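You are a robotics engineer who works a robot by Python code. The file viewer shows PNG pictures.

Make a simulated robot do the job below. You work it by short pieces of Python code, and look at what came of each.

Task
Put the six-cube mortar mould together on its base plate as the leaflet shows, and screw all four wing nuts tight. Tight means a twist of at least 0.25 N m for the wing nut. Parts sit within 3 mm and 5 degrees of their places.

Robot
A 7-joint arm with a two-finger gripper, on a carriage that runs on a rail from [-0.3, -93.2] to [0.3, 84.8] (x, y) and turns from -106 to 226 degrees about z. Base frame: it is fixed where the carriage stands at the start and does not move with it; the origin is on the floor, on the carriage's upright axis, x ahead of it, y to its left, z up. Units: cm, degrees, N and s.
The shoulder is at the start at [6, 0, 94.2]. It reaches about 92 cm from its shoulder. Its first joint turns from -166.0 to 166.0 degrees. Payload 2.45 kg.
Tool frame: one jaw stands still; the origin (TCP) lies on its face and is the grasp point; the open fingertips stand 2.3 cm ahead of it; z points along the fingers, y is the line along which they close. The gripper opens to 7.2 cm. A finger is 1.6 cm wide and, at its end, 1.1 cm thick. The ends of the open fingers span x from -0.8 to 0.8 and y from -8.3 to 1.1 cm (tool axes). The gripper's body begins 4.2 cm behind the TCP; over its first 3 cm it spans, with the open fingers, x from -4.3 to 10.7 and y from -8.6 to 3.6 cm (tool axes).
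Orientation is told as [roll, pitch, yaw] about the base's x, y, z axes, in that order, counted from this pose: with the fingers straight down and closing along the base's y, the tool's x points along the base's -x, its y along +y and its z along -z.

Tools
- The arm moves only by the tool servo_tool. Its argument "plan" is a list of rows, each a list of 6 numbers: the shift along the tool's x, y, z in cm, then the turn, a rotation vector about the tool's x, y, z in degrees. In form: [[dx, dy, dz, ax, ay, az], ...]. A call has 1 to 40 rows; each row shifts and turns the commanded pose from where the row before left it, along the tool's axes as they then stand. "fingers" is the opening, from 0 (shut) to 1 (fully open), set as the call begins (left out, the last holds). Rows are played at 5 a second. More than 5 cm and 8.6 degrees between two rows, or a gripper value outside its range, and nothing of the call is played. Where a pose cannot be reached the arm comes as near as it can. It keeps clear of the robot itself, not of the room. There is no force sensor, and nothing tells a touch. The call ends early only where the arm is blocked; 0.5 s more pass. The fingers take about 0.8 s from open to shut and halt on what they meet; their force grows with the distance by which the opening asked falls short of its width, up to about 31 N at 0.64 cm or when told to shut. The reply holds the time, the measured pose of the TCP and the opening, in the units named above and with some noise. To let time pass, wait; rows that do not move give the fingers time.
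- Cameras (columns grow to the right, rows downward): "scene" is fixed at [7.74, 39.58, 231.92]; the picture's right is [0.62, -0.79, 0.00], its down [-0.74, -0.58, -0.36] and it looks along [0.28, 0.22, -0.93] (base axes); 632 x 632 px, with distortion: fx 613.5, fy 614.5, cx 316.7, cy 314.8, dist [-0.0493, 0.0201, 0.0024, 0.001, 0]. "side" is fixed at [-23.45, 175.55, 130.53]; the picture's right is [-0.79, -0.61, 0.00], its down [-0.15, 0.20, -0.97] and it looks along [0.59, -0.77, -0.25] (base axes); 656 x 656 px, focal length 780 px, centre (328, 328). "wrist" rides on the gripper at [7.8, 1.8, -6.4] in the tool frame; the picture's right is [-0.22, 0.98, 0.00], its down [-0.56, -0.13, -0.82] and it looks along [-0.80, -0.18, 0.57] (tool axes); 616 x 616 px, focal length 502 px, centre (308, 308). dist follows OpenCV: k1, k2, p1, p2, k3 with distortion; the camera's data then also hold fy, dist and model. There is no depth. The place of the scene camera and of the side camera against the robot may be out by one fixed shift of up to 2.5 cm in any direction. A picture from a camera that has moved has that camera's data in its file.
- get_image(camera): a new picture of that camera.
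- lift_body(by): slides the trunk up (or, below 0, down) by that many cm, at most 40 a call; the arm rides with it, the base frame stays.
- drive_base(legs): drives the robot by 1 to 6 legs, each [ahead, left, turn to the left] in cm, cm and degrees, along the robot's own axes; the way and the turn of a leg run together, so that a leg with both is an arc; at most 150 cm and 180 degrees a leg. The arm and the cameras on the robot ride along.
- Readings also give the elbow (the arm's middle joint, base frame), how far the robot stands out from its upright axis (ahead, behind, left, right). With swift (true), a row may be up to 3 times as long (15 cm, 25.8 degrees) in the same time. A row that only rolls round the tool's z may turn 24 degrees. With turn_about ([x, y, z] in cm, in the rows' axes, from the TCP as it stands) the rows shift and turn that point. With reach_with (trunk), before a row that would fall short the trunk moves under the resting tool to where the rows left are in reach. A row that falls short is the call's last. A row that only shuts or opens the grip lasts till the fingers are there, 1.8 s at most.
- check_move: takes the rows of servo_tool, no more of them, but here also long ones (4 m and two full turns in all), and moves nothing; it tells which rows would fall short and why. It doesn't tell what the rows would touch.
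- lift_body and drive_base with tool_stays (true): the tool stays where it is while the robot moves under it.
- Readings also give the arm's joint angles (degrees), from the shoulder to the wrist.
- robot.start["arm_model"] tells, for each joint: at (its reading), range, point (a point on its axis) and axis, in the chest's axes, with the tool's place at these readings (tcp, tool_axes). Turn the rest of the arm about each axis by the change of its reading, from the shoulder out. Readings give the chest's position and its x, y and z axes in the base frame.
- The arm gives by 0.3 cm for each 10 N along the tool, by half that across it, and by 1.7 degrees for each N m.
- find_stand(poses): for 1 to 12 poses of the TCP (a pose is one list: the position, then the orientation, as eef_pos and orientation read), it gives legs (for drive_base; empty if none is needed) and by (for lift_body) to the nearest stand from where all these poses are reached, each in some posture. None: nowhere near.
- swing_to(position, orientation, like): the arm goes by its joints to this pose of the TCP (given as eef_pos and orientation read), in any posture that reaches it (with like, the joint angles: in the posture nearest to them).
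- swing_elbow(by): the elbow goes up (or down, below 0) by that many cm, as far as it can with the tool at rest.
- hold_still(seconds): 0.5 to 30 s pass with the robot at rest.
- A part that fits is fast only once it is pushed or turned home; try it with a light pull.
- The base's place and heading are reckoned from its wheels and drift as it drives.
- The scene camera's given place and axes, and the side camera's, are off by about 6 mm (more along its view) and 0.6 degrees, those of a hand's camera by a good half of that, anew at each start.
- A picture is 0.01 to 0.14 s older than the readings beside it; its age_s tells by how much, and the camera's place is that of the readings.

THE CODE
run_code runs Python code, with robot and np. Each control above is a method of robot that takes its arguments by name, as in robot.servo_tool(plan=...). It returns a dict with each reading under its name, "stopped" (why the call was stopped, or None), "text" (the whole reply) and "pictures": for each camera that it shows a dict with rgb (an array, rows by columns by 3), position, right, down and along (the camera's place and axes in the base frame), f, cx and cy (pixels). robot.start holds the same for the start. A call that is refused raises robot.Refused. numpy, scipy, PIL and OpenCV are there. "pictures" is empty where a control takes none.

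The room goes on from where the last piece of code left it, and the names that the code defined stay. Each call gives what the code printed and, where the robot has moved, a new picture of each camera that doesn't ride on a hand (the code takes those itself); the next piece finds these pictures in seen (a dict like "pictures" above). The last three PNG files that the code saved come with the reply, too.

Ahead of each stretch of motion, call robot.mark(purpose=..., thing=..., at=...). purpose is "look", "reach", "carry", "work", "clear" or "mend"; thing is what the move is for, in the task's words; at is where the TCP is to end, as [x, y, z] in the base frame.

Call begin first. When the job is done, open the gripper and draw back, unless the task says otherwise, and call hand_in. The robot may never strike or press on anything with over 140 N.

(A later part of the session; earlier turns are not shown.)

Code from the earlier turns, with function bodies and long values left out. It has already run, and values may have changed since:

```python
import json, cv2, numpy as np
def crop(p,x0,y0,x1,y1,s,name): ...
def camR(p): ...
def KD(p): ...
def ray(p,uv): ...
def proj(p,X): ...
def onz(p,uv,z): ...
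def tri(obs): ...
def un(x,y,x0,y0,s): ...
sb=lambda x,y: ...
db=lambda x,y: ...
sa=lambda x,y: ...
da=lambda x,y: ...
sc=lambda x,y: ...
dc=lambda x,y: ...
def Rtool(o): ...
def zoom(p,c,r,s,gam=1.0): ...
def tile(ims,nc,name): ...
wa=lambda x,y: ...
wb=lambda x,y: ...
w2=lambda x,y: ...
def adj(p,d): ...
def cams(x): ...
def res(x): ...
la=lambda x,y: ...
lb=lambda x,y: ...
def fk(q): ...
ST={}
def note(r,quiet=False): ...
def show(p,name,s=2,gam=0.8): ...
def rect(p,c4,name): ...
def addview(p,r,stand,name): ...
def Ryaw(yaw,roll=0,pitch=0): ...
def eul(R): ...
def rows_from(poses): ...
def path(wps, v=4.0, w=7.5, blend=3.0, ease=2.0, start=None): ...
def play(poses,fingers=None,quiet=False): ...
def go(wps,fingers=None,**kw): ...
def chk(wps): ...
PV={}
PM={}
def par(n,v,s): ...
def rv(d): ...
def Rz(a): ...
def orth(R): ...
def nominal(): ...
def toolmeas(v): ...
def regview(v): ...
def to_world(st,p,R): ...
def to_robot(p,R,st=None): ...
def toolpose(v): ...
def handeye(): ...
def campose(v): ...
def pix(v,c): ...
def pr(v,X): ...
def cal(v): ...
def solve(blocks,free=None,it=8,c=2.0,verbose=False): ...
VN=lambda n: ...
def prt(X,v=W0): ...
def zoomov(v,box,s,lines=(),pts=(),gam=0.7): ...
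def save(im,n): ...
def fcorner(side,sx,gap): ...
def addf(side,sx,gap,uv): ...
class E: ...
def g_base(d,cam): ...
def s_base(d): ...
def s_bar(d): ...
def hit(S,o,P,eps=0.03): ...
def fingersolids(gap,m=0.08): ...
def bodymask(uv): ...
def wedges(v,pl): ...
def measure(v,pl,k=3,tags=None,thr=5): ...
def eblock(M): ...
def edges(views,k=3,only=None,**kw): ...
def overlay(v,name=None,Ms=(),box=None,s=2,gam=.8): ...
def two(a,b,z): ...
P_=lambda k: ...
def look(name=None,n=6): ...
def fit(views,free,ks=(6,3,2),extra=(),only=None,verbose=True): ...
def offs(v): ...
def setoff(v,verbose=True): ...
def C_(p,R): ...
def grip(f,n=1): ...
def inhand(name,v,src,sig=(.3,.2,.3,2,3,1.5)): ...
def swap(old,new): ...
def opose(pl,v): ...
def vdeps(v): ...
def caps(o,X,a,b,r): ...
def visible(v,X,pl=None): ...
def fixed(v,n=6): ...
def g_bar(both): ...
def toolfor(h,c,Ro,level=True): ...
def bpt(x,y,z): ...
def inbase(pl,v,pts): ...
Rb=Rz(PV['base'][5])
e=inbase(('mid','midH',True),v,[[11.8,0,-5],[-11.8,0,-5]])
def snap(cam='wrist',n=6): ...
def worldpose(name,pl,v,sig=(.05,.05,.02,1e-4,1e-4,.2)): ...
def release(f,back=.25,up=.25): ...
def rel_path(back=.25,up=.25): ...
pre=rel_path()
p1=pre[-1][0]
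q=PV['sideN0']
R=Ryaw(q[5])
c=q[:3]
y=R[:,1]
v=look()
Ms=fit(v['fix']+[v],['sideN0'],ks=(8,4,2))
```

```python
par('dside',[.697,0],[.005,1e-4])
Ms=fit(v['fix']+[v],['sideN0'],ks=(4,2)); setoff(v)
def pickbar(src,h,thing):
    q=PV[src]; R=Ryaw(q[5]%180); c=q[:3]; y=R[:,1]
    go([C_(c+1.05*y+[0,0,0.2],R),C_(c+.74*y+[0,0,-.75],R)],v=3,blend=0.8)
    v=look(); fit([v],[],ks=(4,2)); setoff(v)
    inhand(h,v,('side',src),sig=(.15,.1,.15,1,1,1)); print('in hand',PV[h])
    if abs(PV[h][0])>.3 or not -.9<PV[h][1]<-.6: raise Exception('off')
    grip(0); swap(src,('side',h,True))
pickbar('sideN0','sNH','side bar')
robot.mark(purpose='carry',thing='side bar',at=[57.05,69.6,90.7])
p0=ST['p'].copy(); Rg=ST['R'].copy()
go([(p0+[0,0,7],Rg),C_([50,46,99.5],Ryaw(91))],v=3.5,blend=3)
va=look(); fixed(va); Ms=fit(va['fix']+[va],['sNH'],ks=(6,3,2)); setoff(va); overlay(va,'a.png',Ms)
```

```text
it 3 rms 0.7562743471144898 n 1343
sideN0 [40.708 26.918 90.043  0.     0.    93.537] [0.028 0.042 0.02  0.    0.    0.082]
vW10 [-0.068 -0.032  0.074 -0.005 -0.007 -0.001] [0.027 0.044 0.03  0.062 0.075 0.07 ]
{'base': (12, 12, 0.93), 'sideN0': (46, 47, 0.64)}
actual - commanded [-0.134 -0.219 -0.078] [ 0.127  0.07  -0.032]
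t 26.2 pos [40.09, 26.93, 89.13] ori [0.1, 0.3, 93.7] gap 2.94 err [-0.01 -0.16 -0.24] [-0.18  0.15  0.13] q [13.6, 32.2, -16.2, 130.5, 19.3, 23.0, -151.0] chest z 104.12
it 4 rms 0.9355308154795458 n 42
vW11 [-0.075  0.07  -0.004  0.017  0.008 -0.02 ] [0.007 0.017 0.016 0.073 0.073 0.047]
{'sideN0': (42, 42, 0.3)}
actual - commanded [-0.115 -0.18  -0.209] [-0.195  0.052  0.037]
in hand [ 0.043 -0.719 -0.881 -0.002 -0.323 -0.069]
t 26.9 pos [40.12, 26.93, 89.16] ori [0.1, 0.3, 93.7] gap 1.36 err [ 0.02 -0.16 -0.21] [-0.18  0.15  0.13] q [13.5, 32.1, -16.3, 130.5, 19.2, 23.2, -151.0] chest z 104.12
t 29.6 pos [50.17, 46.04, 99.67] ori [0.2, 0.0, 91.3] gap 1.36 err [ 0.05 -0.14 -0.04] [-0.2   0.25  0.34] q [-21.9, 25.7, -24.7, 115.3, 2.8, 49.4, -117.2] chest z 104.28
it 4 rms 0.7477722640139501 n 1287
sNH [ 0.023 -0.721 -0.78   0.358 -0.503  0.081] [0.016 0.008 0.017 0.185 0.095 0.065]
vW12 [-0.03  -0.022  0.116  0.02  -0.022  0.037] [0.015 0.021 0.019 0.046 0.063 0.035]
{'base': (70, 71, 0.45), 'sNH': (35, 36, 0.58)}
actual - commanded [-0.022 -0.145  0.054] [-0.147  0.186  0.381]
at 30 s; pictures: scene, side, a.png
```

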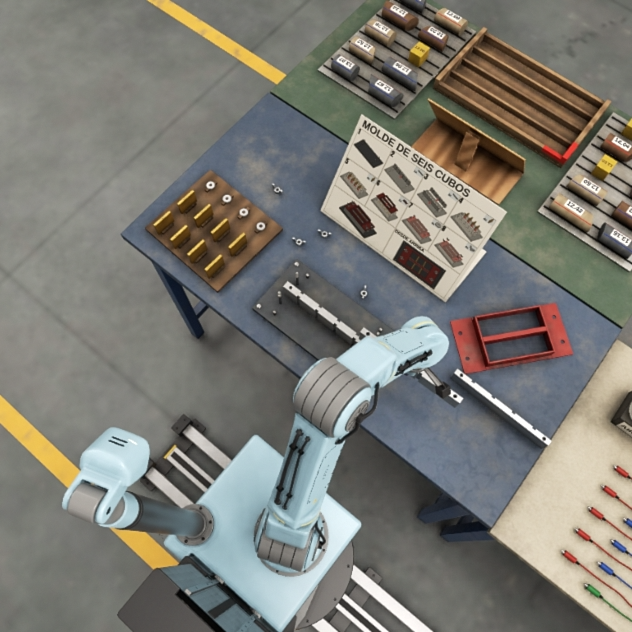

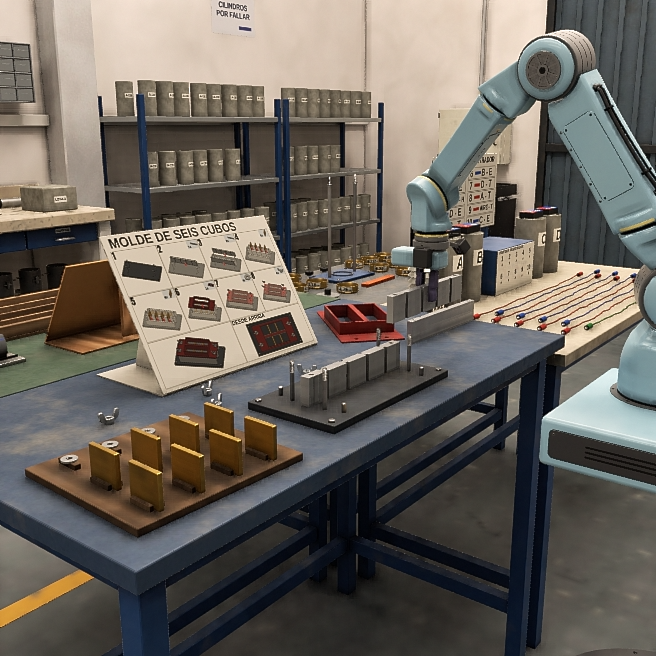

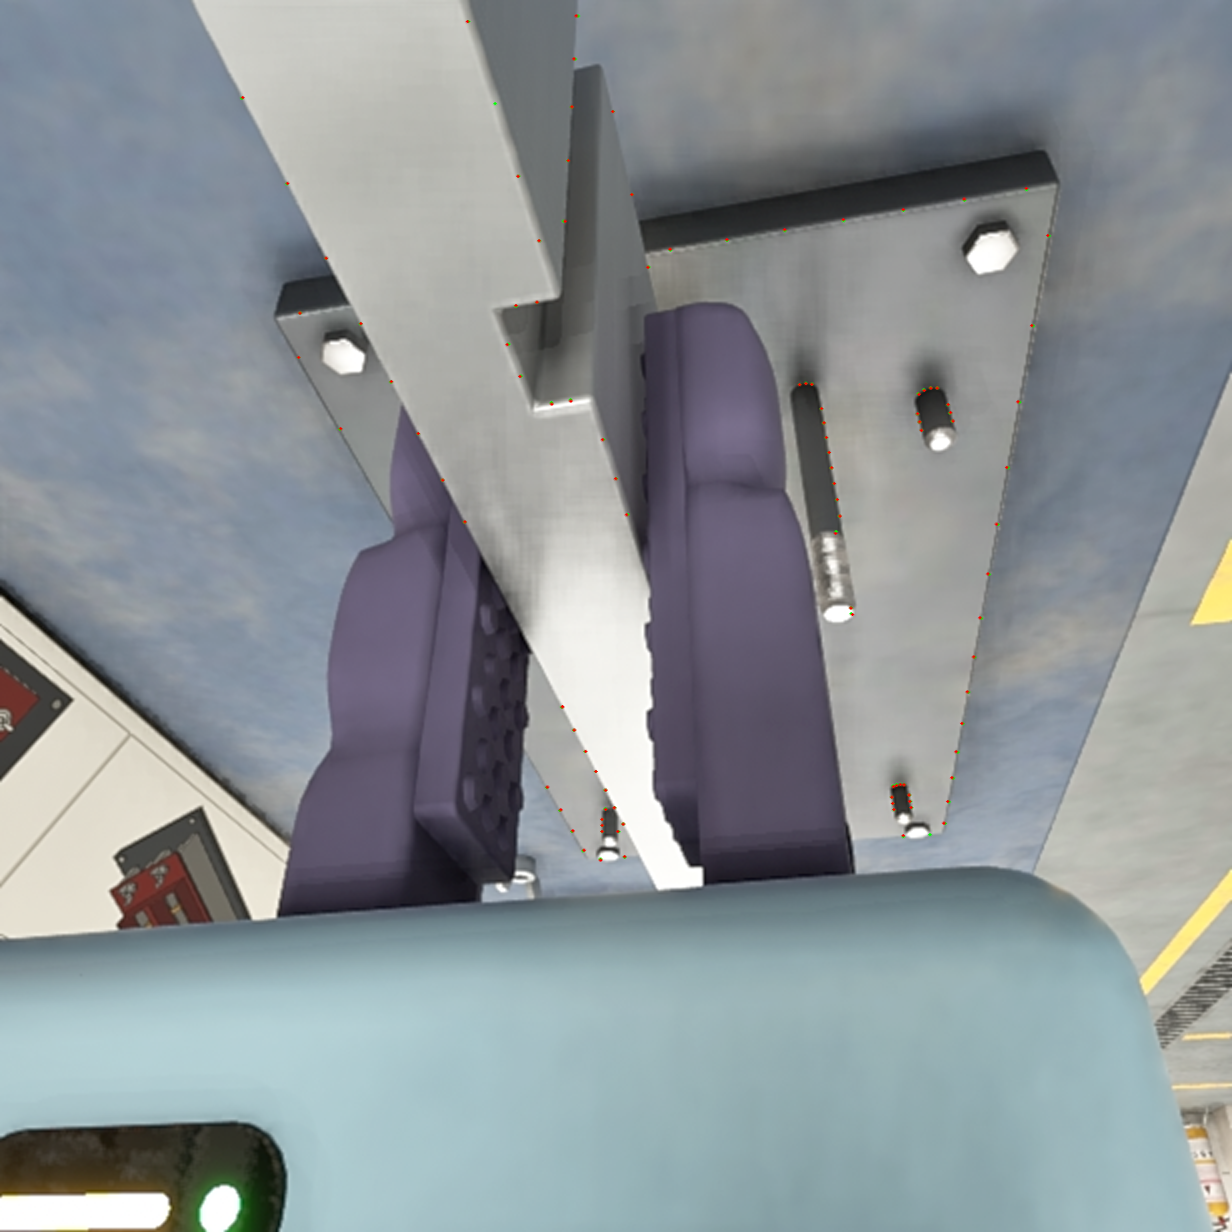

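```python
def hoverbar(h,yb,Rb,va,lead):
    ST['op']=np.array([.02,-.18,-.1]); ST['oR']=rv([.1,0,.05])
    go([C_(*toolfor(h,bpt(lead,yb,5+8.4),Rb)),C_(*toolfor(h,bpt(0,yb,5+5),Rb)),C_(*toolfor(h,bpt(0,yb,5+1.9),Rb))],v=3.5,blend=2)
    v=look(); fixed(v); Ms=fit([va]+va['fix']+v['fix']+[v],[h],ks=(4,2)); setoff(v)
    print(inbase(('side',h,True),v,[[11.8,0,-5],[-11.8,0,-5]])); return v,Ms
v,Ms=hoverbar('sNH',-6.6,Rb,va,-1)
overlay(v,'a.png',Ms); overlay(v['fix'][0],'b.png',Ms,box=(250,240,410,390),s=6);overlay(v['fix'][1],'c.png',Ms,box=(240,290,420,430),s=6)
```

```text
t 32.3 pos [57.08, 69.78, 92.69] ori [-0.4, 0.6, 89.9] gap 1.36 err [ 0.07 -0.03  0.01] [ 0.   -0.04  0.21] q [-40.6, 45.6, -21.3, 90.4, 4.7, 55.5, -93.2] chest z 104.22
it 4 rms 0.7851596505611134 n 2585
sNH [ 0.068 -0.688 -0.84  -0.12  -0.407  0.002] [0.011 0.005 0.011 0.126 0.066 0.045]
vW12 [-0.026  0.005  0.076  0.042  0.003  0.042] [0.014 0.02  0.015 0.044 0.063 0.034]
vW13 [-0.033 -0.055  0.023 -0.061  0.027  0.065] [0.006 0.018 0.011 0.041 0.066 0.026]
{'base': (20, 20, 0.49), 'midP': (94, 94, 0.37), 'sNH': (36, 36, 0.29)}
actual - commanded [-0.01  -0.075  0.031] [-0.097  0.023  0.297]
[[ 11.84   -6.541   2.03 ]
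 [-11.759  -6.612   2.15 ]]
at 32 s; pictures: scene, side, a.png, b.png, c.png
```

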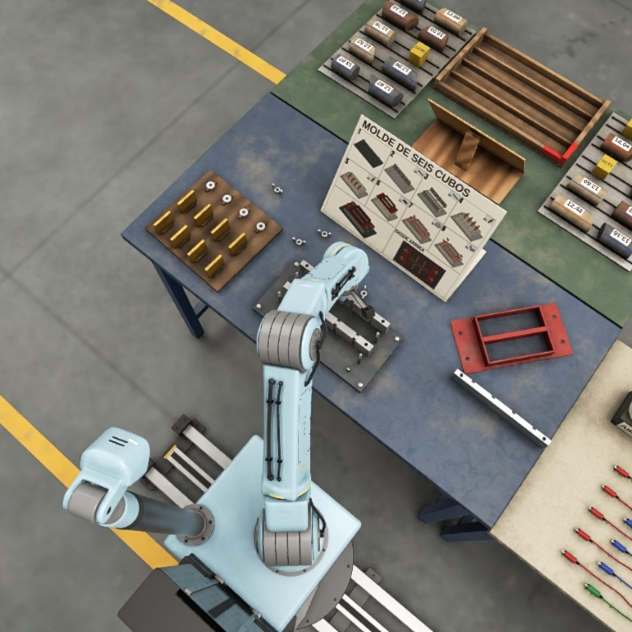

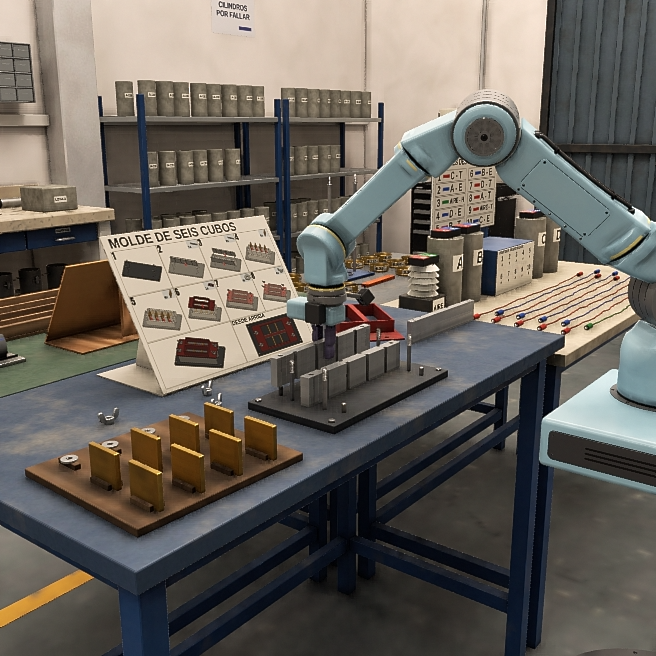

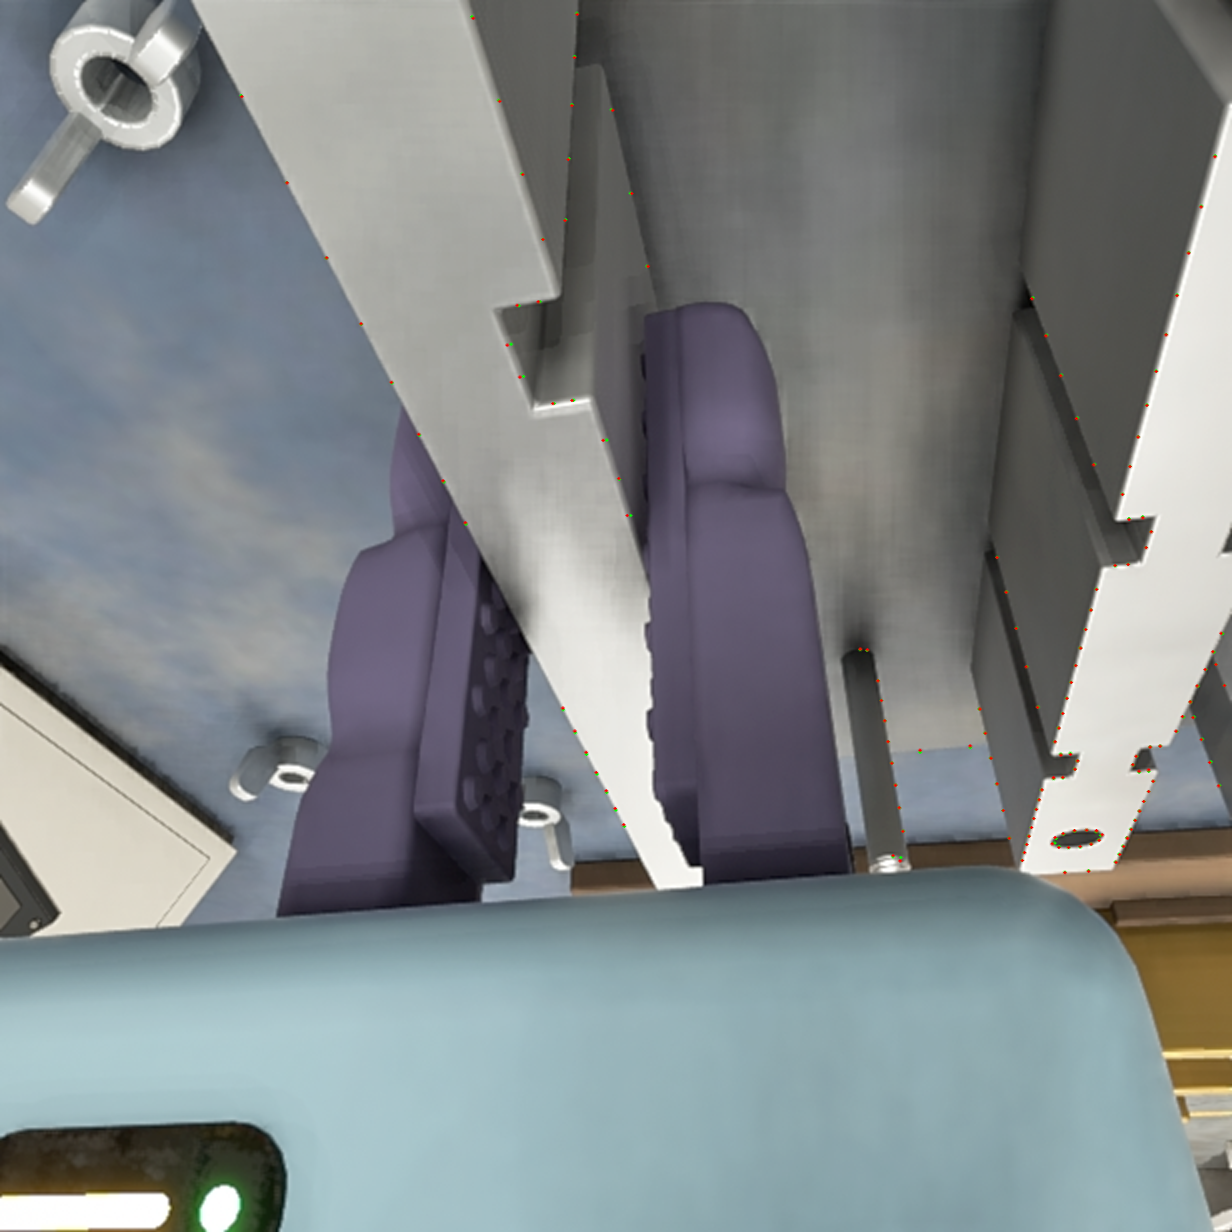

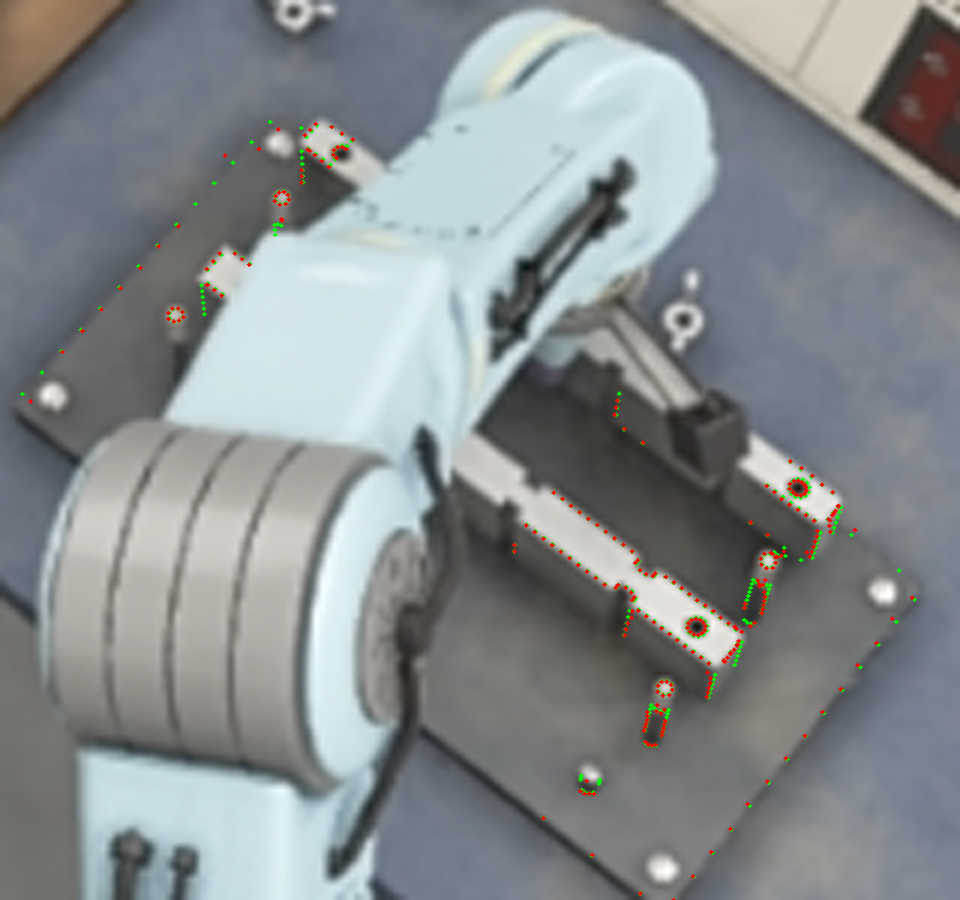

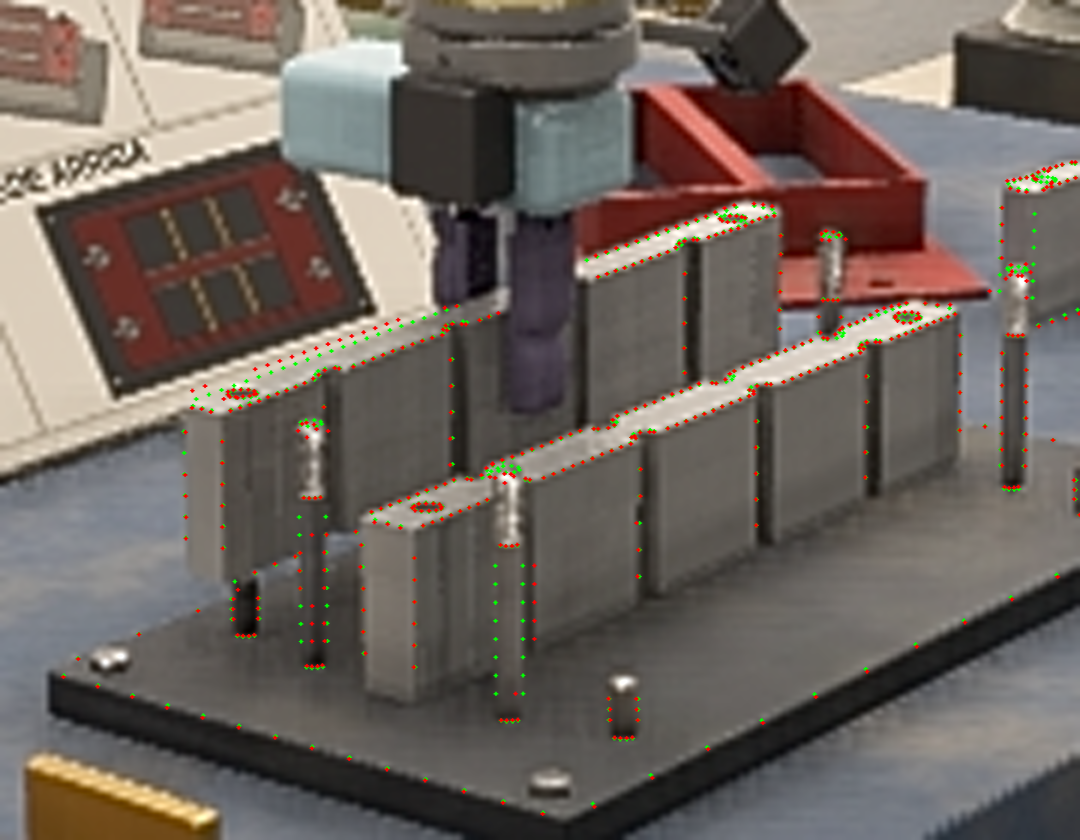

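```python
def seatbar(h,yb,Rb):
    pl=('side',h,True)
    go([C_(*toolfor(h,bpt(0,yb,5+1.6),Rb)),C_(*toolfor(h,bpt(0,yb,5+.7),Rb))],v=.4,ease=1,blend=0)
    v=look(); fixed(v); Ms=fit(v['fix']+[v],[h],ks=(6,2),verbose=False); e=inbase(pl,v,[[11.8,0,-5],[-11.8,0,-5]]); print(PV[h],e)
    if e[:,2].max()>1.0: print('NOT IN'); return v,Ms
    go([C_(*toolfor(h,bpt(0,yb,5-.3),Rb))],v=.5,ease=1)
    v=look(); fixed(v); Ms=fit(v['fix']+[v],[h],ks=(8,4,2),verbose=False); print(PV[h],offs(v)[0]); print(inbase(pl,v,[[11.8,0,-5],[-11.8,0,-5]]))
    return v,Ms
v,Ms=seatbar('sNH',-6.6,Rb)
overlay(v['fix'][1],'c.png',Ms,box=(240,290,420,430),s=6)
```

```text
t 33.7 pos [57.04, 69.71, 90.97] ori [0.1, 0.4, 89.7] gap 1.36 err [-0.03 -0.04 -0.32] [-0.09  0.    0.17] q [-39.7, 46.9, -20.3, 90.8, 6.0, 53.7, -93.2] chest z 104.21
[ 0.087 -0.674 -0.87  -0.169 -0.318  0.138] [[ 11.73   -6.577   0.499]
 [-11.87   -6.615   0.524]]
t 34.7 pos [57.16, 69.66, 90.62] ori [0.0, 0.2, 89.5] gap 1.36 err [ 0.08 -0.11  0.36] [ 0.02 -0.15  0.11] q [-39.4, 47.5, -19.9, 90.7, 6.4, 53.0, -93.1] chest z 104.23
[ 0.071 -0.687 -0.842 -0.088 -0.249  0.135] [-0.033 -0.155  0.343]
[[ 11.738  -6.603  -0.002]
 [-11.862  -6.586  -0.026]]
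at 35 s; pictures: scene, side, c.png
```

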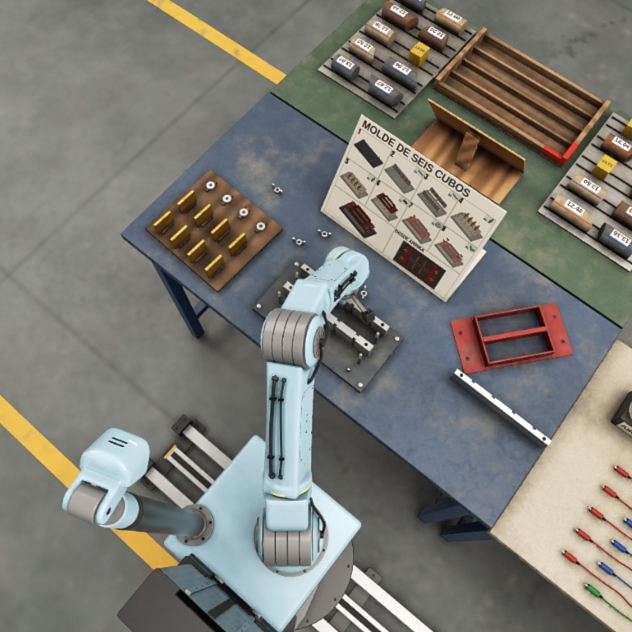

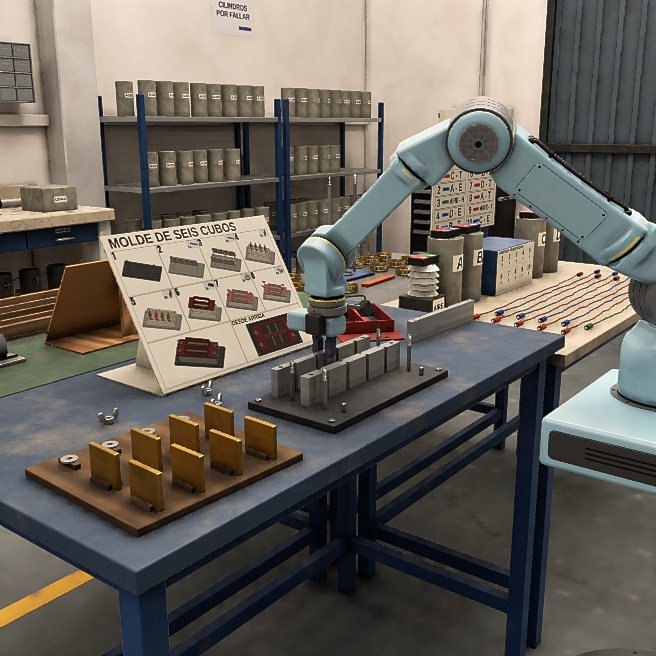

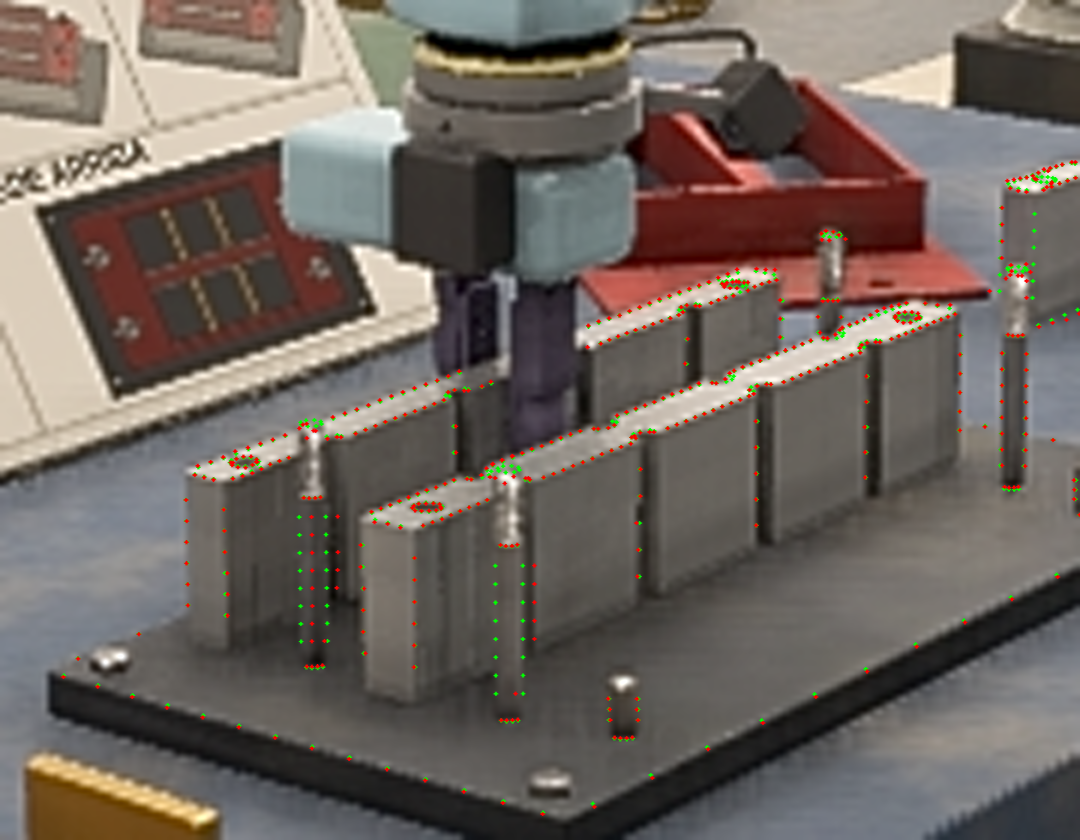

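```python
par('farP',[*bpt(-.02,-6.6,5),0,0,PV['base'][5]],[.03,.03,.01,1e-4,1e-4,.1]); swap('sNH',('side','farP'))
robot.mark(purpose='clear',thing='side bar',at=[56.8,69.6,98])
pre=rel_path(up=.35); p1=pre[-1][0]
play(pre,fingers=0.38)
ST['op']=np.array([-.05,-.18,-.12]); ST['oR']=rv([.05,0,0])
q=PV['sideF0']; R=Ryaw(q[5]%180); c=q[:3]; y=R[:,1]
robot.mark(purpose='reach',thing='side bar',at=list(map(float,c+.7*y+[0,0,-.75])))
go([(p1+[0,0,8],ST['R']),C_(c+1.1*y+[0,6,9],R),C_(c+1.1*y+[0,0,4.0],R)],blend=3)
v=look(); fixed(v); Ms=fit(v['fix']+[v],['sideF0'],ks=(8,4,2)); setoff(v); overlay(v,'a.png',Ms)
```

```text
t 35.8 pos [57.0, 69.72, 90.52] ori [0.0, 0.3, 89.7] gap 2.77 err [ 0.17 -0.06 -0.09] [-0.08 -0.15  0.31] q [-40.3, 47.5, -21.1, 91.3, 7.7, 52.9, -94.0] chest z 104.21
t 39.5 pos [58.7, 23.95, 94.02] ori [0.1, 0.1, 88.7] gap 2.77 err [ 0.22  0.05 -0.15] [-0.05  0.1  -0.05] q [7.6, 44.0, -20.8, 90.8, 3.9, 56.9, -140.1] chest z 104.21
it 3 rms 0.7796125560986231 n 1319
sideF0 [ 59.53   23.704  90.048   0.      0.    -91.223] [0.029 0.038 0.018 0.    0.    0.082]
vW16 [ 0.009 -0.009  0.027 -0.077 -0.03   0.004] [0.028 0.041 0.028 0.056 0.073 0.042]
{'base': (39, 42, 0.39), 'sideF0': (37, 37, 0.6)}
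actual - commanded [ 0.2   -0.054 -0.067] [-0.087  0.014 -0.01 ]
at 39 s; pictures: scene, side, a.png
```

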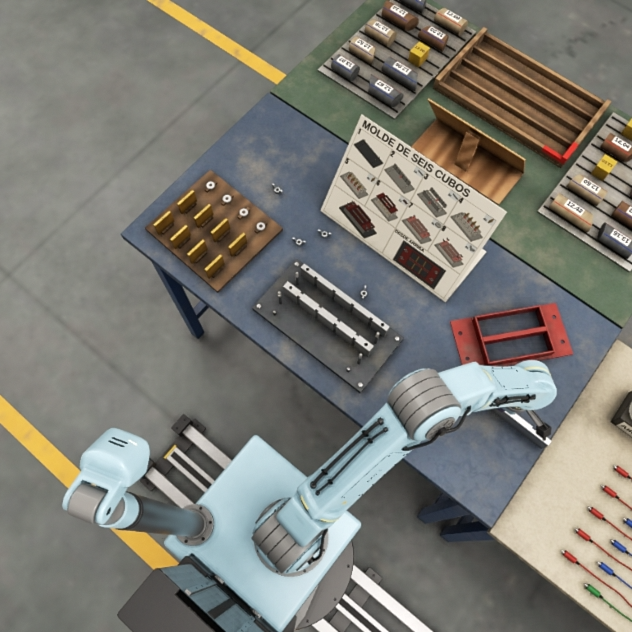

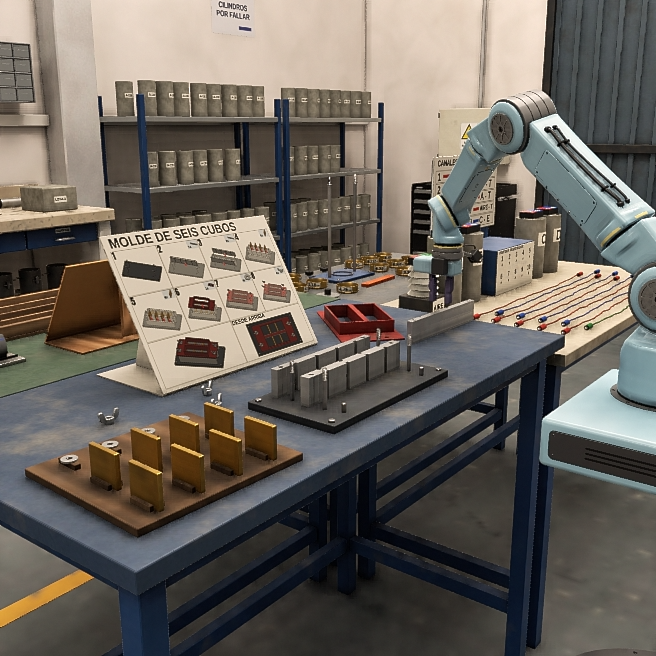

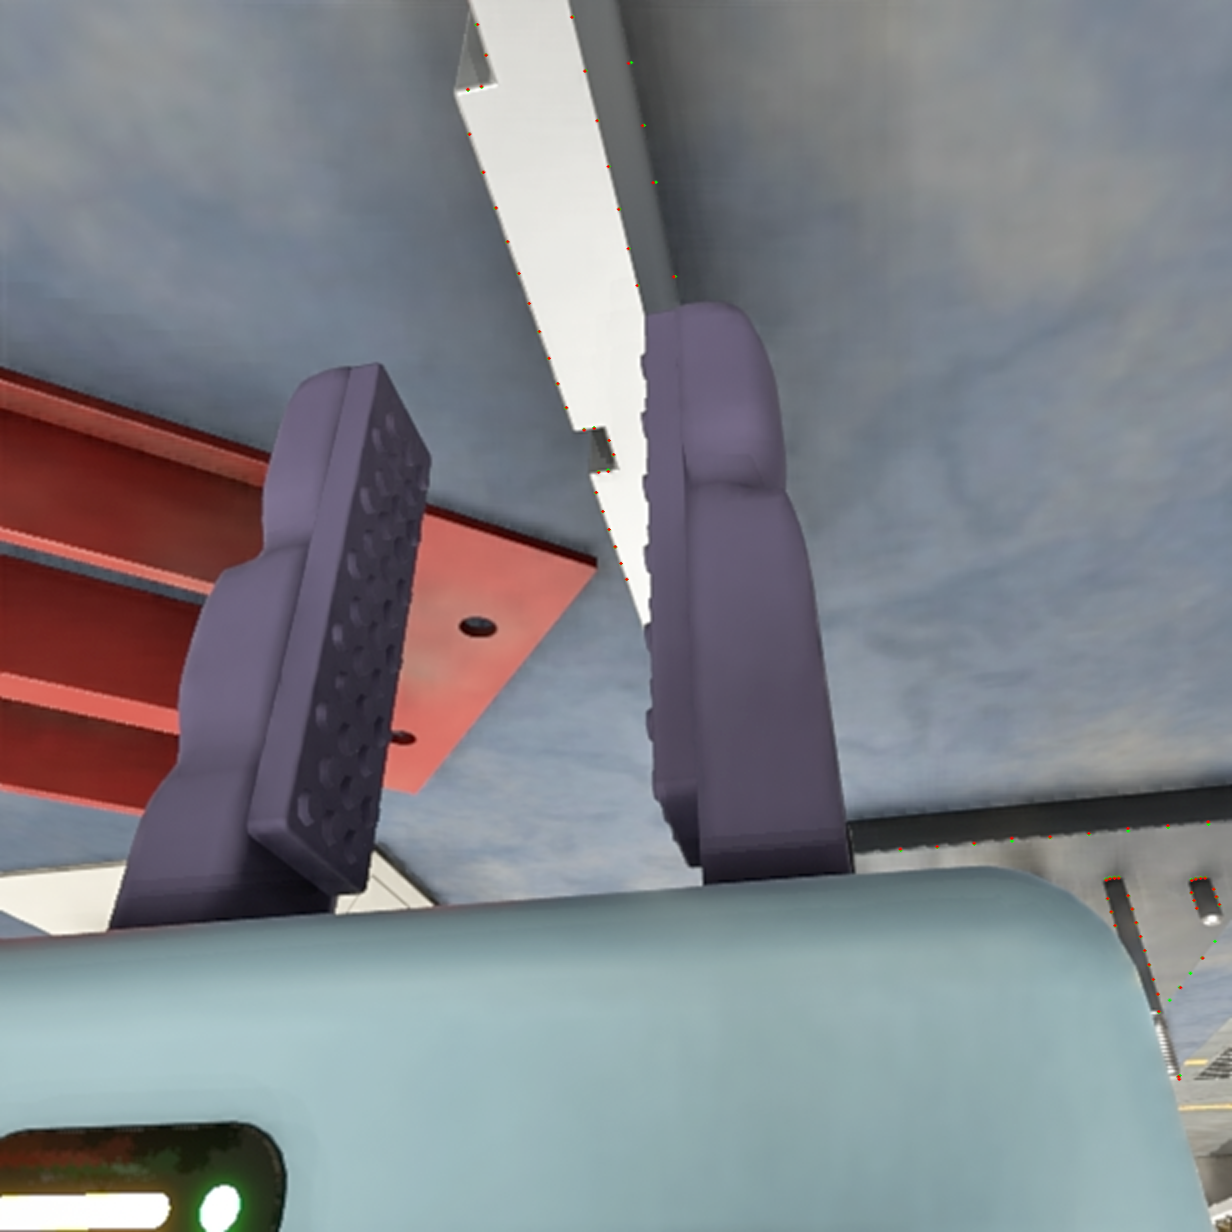

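```python
pickbar('sideF0','sFH','side bar')
robot.mark(purpose='carry',thing='side bar',at=[43.85,69.6,90.7])
Rb2=Rz(PV['base'][5]+180); h='sFH'; PV[h][1]=PM[h][1]=-.69; PV[h][5]=PM[h][5]=180.08*np.sign(PV[h][5])
p0=ST['p'].copy(); Rg=ST['R'].copy()
ST['op']=np.array([.02,-.15,-.1]); ST['oR']=rv([.05,0,.15])
go([(p0+[0,0,7],Rg),C_([53,40,99.5],Ryaw(89.5)),C_(*toolfor(h,bpt(-2,6.6,5+8.6),Rb2)),C_(*toolfor(h,bpt(0,6.6,5+5),Rb2)),C_(*toolfor(h,bpt(0,6.6,5+1.9),Rb2))],v=3.5,blend=2)
v=look(); fixed(v); Ms=fit(v['fix']+[v],[h],ks=(6,3,2)); setoff(v)
print(inbase(('side',h,True),v,[[11.8,0,-5],[-11.8,0,-5]]))
overlay(v,'a.png',Ms); overlay(v['fix'][1],'c.png',Ms,box=(260,290,440,430),s=6)
```

```text
t 40.7 pos [58.6, 23.81, 89.19] ori [0.0, 0.1, 88.7] gap 2.77 err [ 0.01  0.04 -0.17] [-0.19  0.02 -0.09] q [8.3, 48.3, -19.9, 91.9, 8.1, 50.7, -140.2] chest z 104.2
it 2 rms 0.9395790451511962 n 58
vW17 [ 0.052 -0.022  0.046 -0.006 -0.01  -0.044] [0.006 0.015 0.013 0.047 0.073 0.023]
{'base': (13, 14, 0.15), 'sideF0': (45, 45, 0.47)}
actual - commanded [ 0.044 -0.094 -0.054] [-0.209  0.029 -0.104]
in hand [  -0.043   -0.894   -0.737   -0.012   -0.122 -179.905]
t 41.5 pos [58.93, 23.78, 89.17] ori [-0.1, 0.1, 88.6] gap 1.34 err [ 0.34  0.01 -0.19] [-0.19 -0.08 -0.19] q [8.3, 48.4, -19.8, 91.9, 8.2, 50.6, -140.2] chest z 104.2
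t 46.0 pos [43.59, 69.62, 92.56] ori [0.3, 0.3, 90.1] gap 1.34 err [-0.25 -0.14 -0.16] [-0.13  0.29  0.34] q [-49.2, 33.9, -19.5, 116.1, 9.6, 38.7, -84.3] chest z 104.34
it 2 rms 0.7441303377131259 n 987
sFH [   0.043   -0.702   -0.788    0.214   -0.22  -179.872] [0.014 0.006 0.012 0.288 0.086 0.062]
vW18 [-0.053 -0.033  0.021  0.028  0.013  0.036] [0.011 0.015 0.012 0.052 0.051 0.043]
{'base': (19, 19, 0.17), 'midP': (35, 35, 0.27), 'farP': (33, 33, 0.53), 'sFH': (36, 36, 0.5)}
actual - commanded [-0.245 -0.214 -0.078] [-0.075  0.225  0.393]
[[-11.948   6.796   1.976]
 [ 11.652   6.982   1.965]]
at 46 s; pictures: scene, side, a.png, c.png
```

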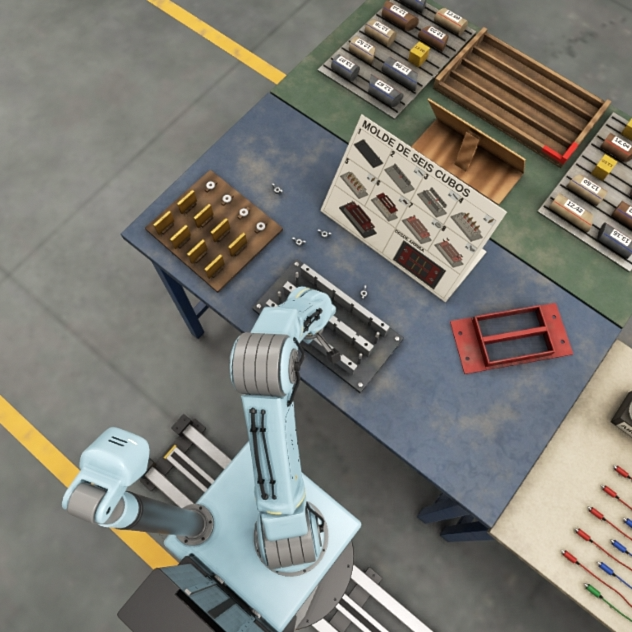

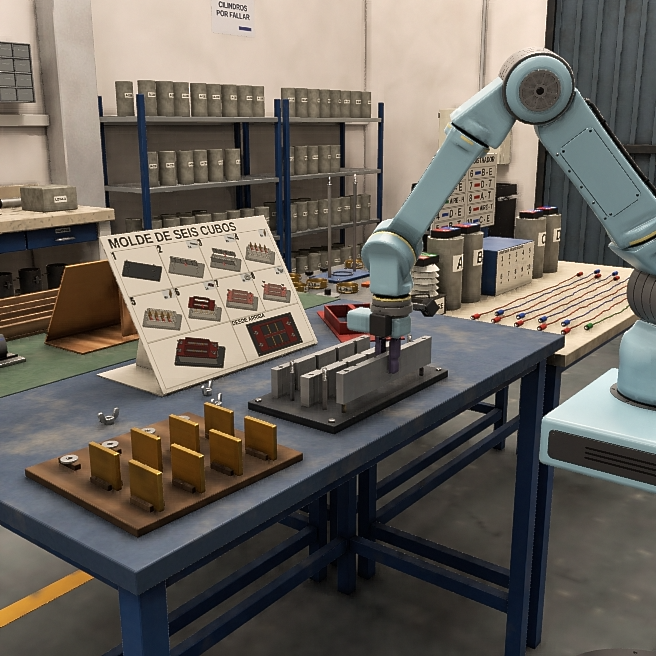

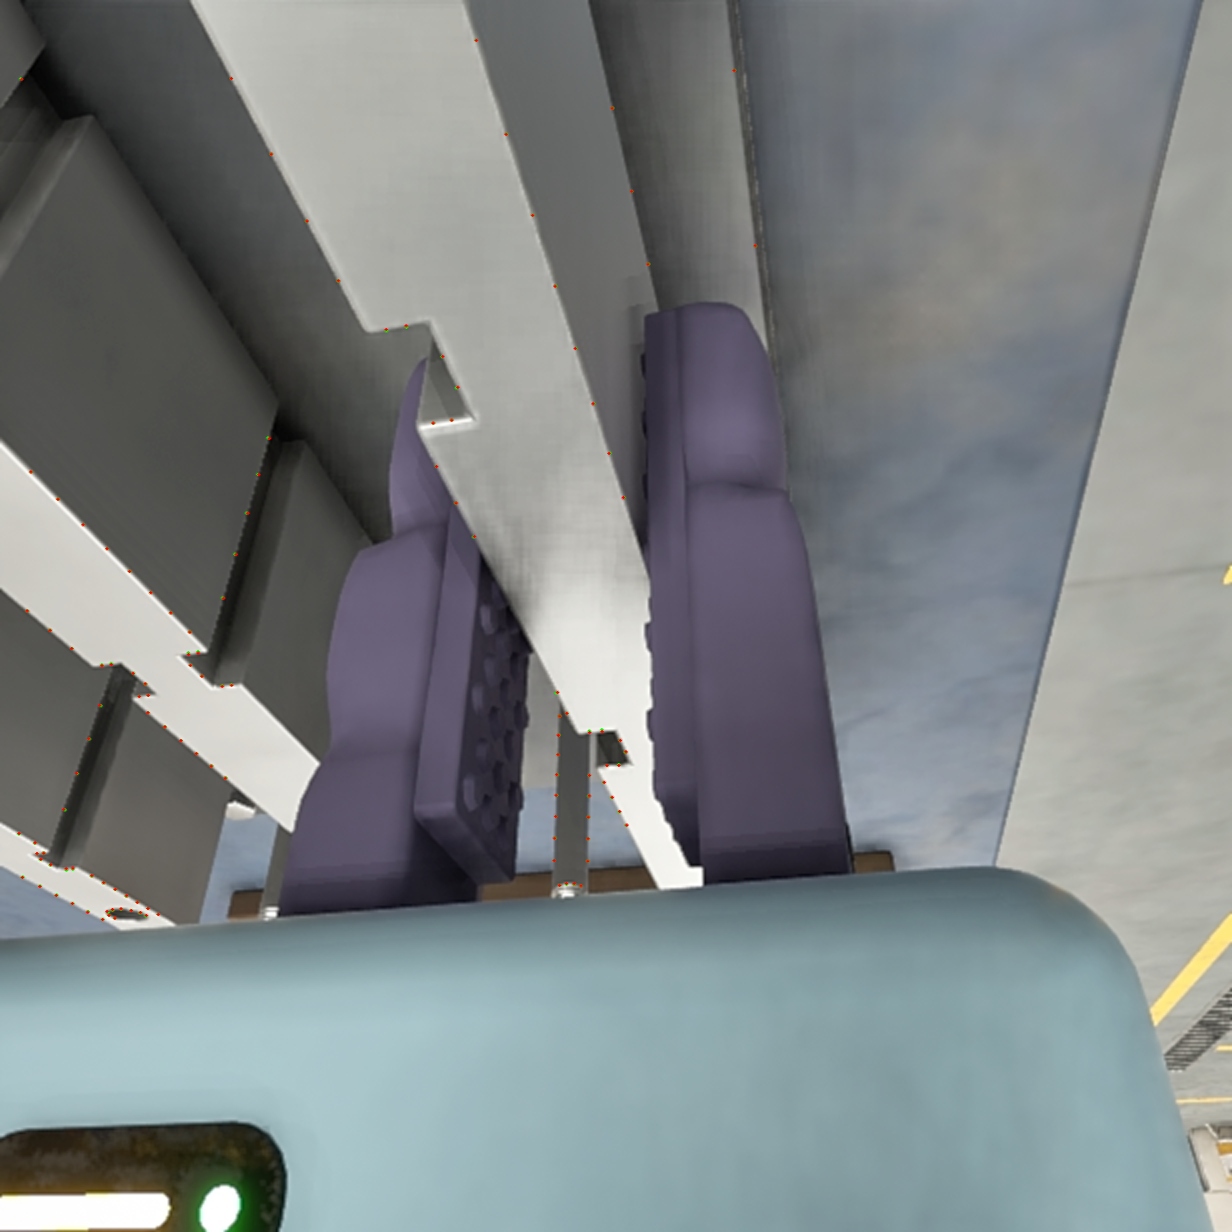

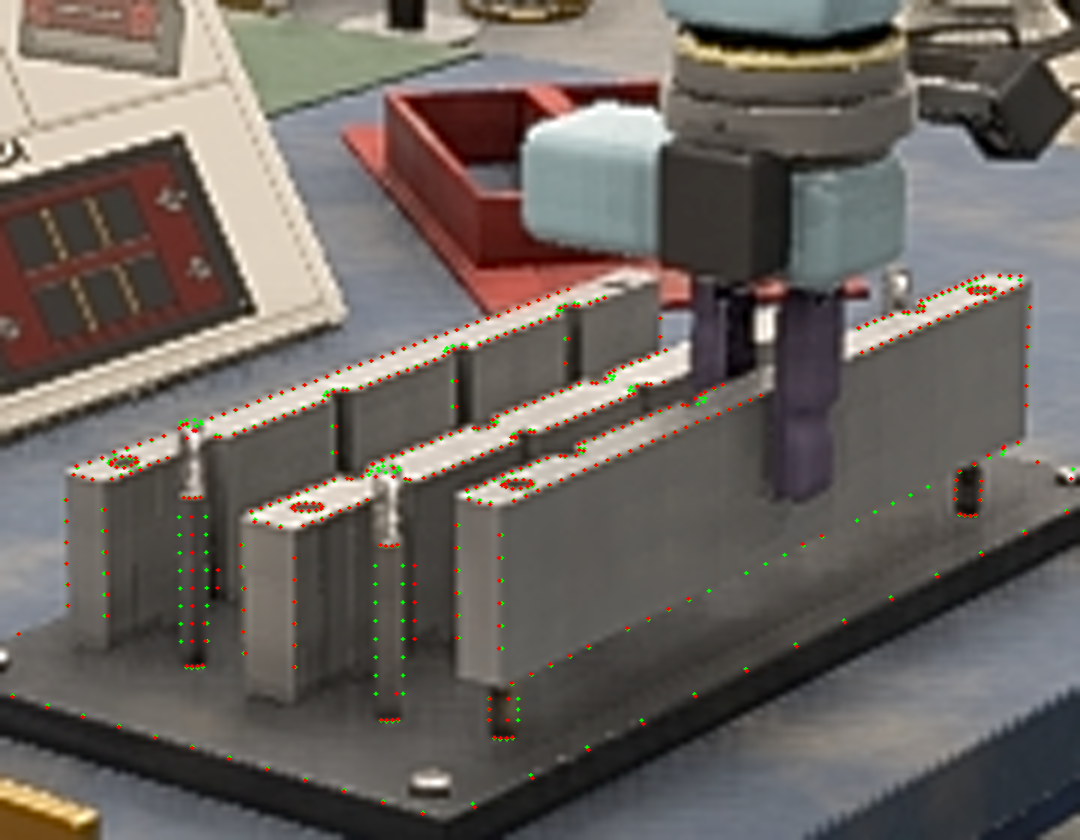

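```python
pl=('side',h,True); tgt=np.array([[-11.8,6.6],[11.8,6.6]])
go([C_(*toolfor(h,bpt(0,6.58,5+1.7),Rb2))],v=.5,ease=1)
v=look(); fixed(v); Ms=fit(v['fix']+[v],[],ks=(4,2),verbose=False); setoff(v)
e=inbase(pl,v,[[11.8,0,-5],[-11.8,0,-5]]); print(e)
if np.abs(e[:,:2]-tgt).max()<0.13:
    v,Ms=seatbar(h,6.6,Rb2)
overlay(v['fix'][1],'c.png',Ms,box=(260,290,440,430),s=6)
```

```text
t 46.9 pos [44.1, 69.8, 92.27] ori [-0.5, 0.0, 89.7] gap 1.34 err [-0.02 -0.11 -0.18] [ 0.14 -0.06  0.39] q [-49.2, 34.5, -19.4, 115.7, 10.2, 37.7, -83.7] chest z 104.33
actual - commanded [-0.16  -0.104 -0.08 ] [ 0.139 -0.054  0.405]
[[-11.674   6.472   1.656]
 [ 11.926   6.477   1.745]]
t 47.9 pos [44.03, 69.68, 91.4] ori [0.2, 0.3, 89.7] gap 1.34 err [ 0.02 -0.12 -0.05] [0.06 0.36 0.4 ] q [-48.3, 35.6, -18.5, 115.7, 10.7, 37.2, -84.1] chest z 104.34
[   0.06    -0.696   -0.809    0.393   -0.235 -179.842] [[-11.857   6.597   0.779]
 [ 11.743   6.627   0.731]]
t 48.9 pos [44.02, 69.66, 90.53] ori [-0.2, 0.2, 89.6] gap 1.34 err [ 0.   -0.16  0.1 ] [0.18 0.14 0.34] q [-48.0, 36.4, -18.0, 116.1, 11.5, 35.4, -83.8] chest z 104.35
[   0.073   -0.694   -0.82     0.974   -0.327 -179.729] [-0.127 -0.138  0.21 ]
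[[-11.842   6.62   -0.009]
 [ 11.758   6.658   0.009]]
at 49 s; pictures: scene, side, c.png
```

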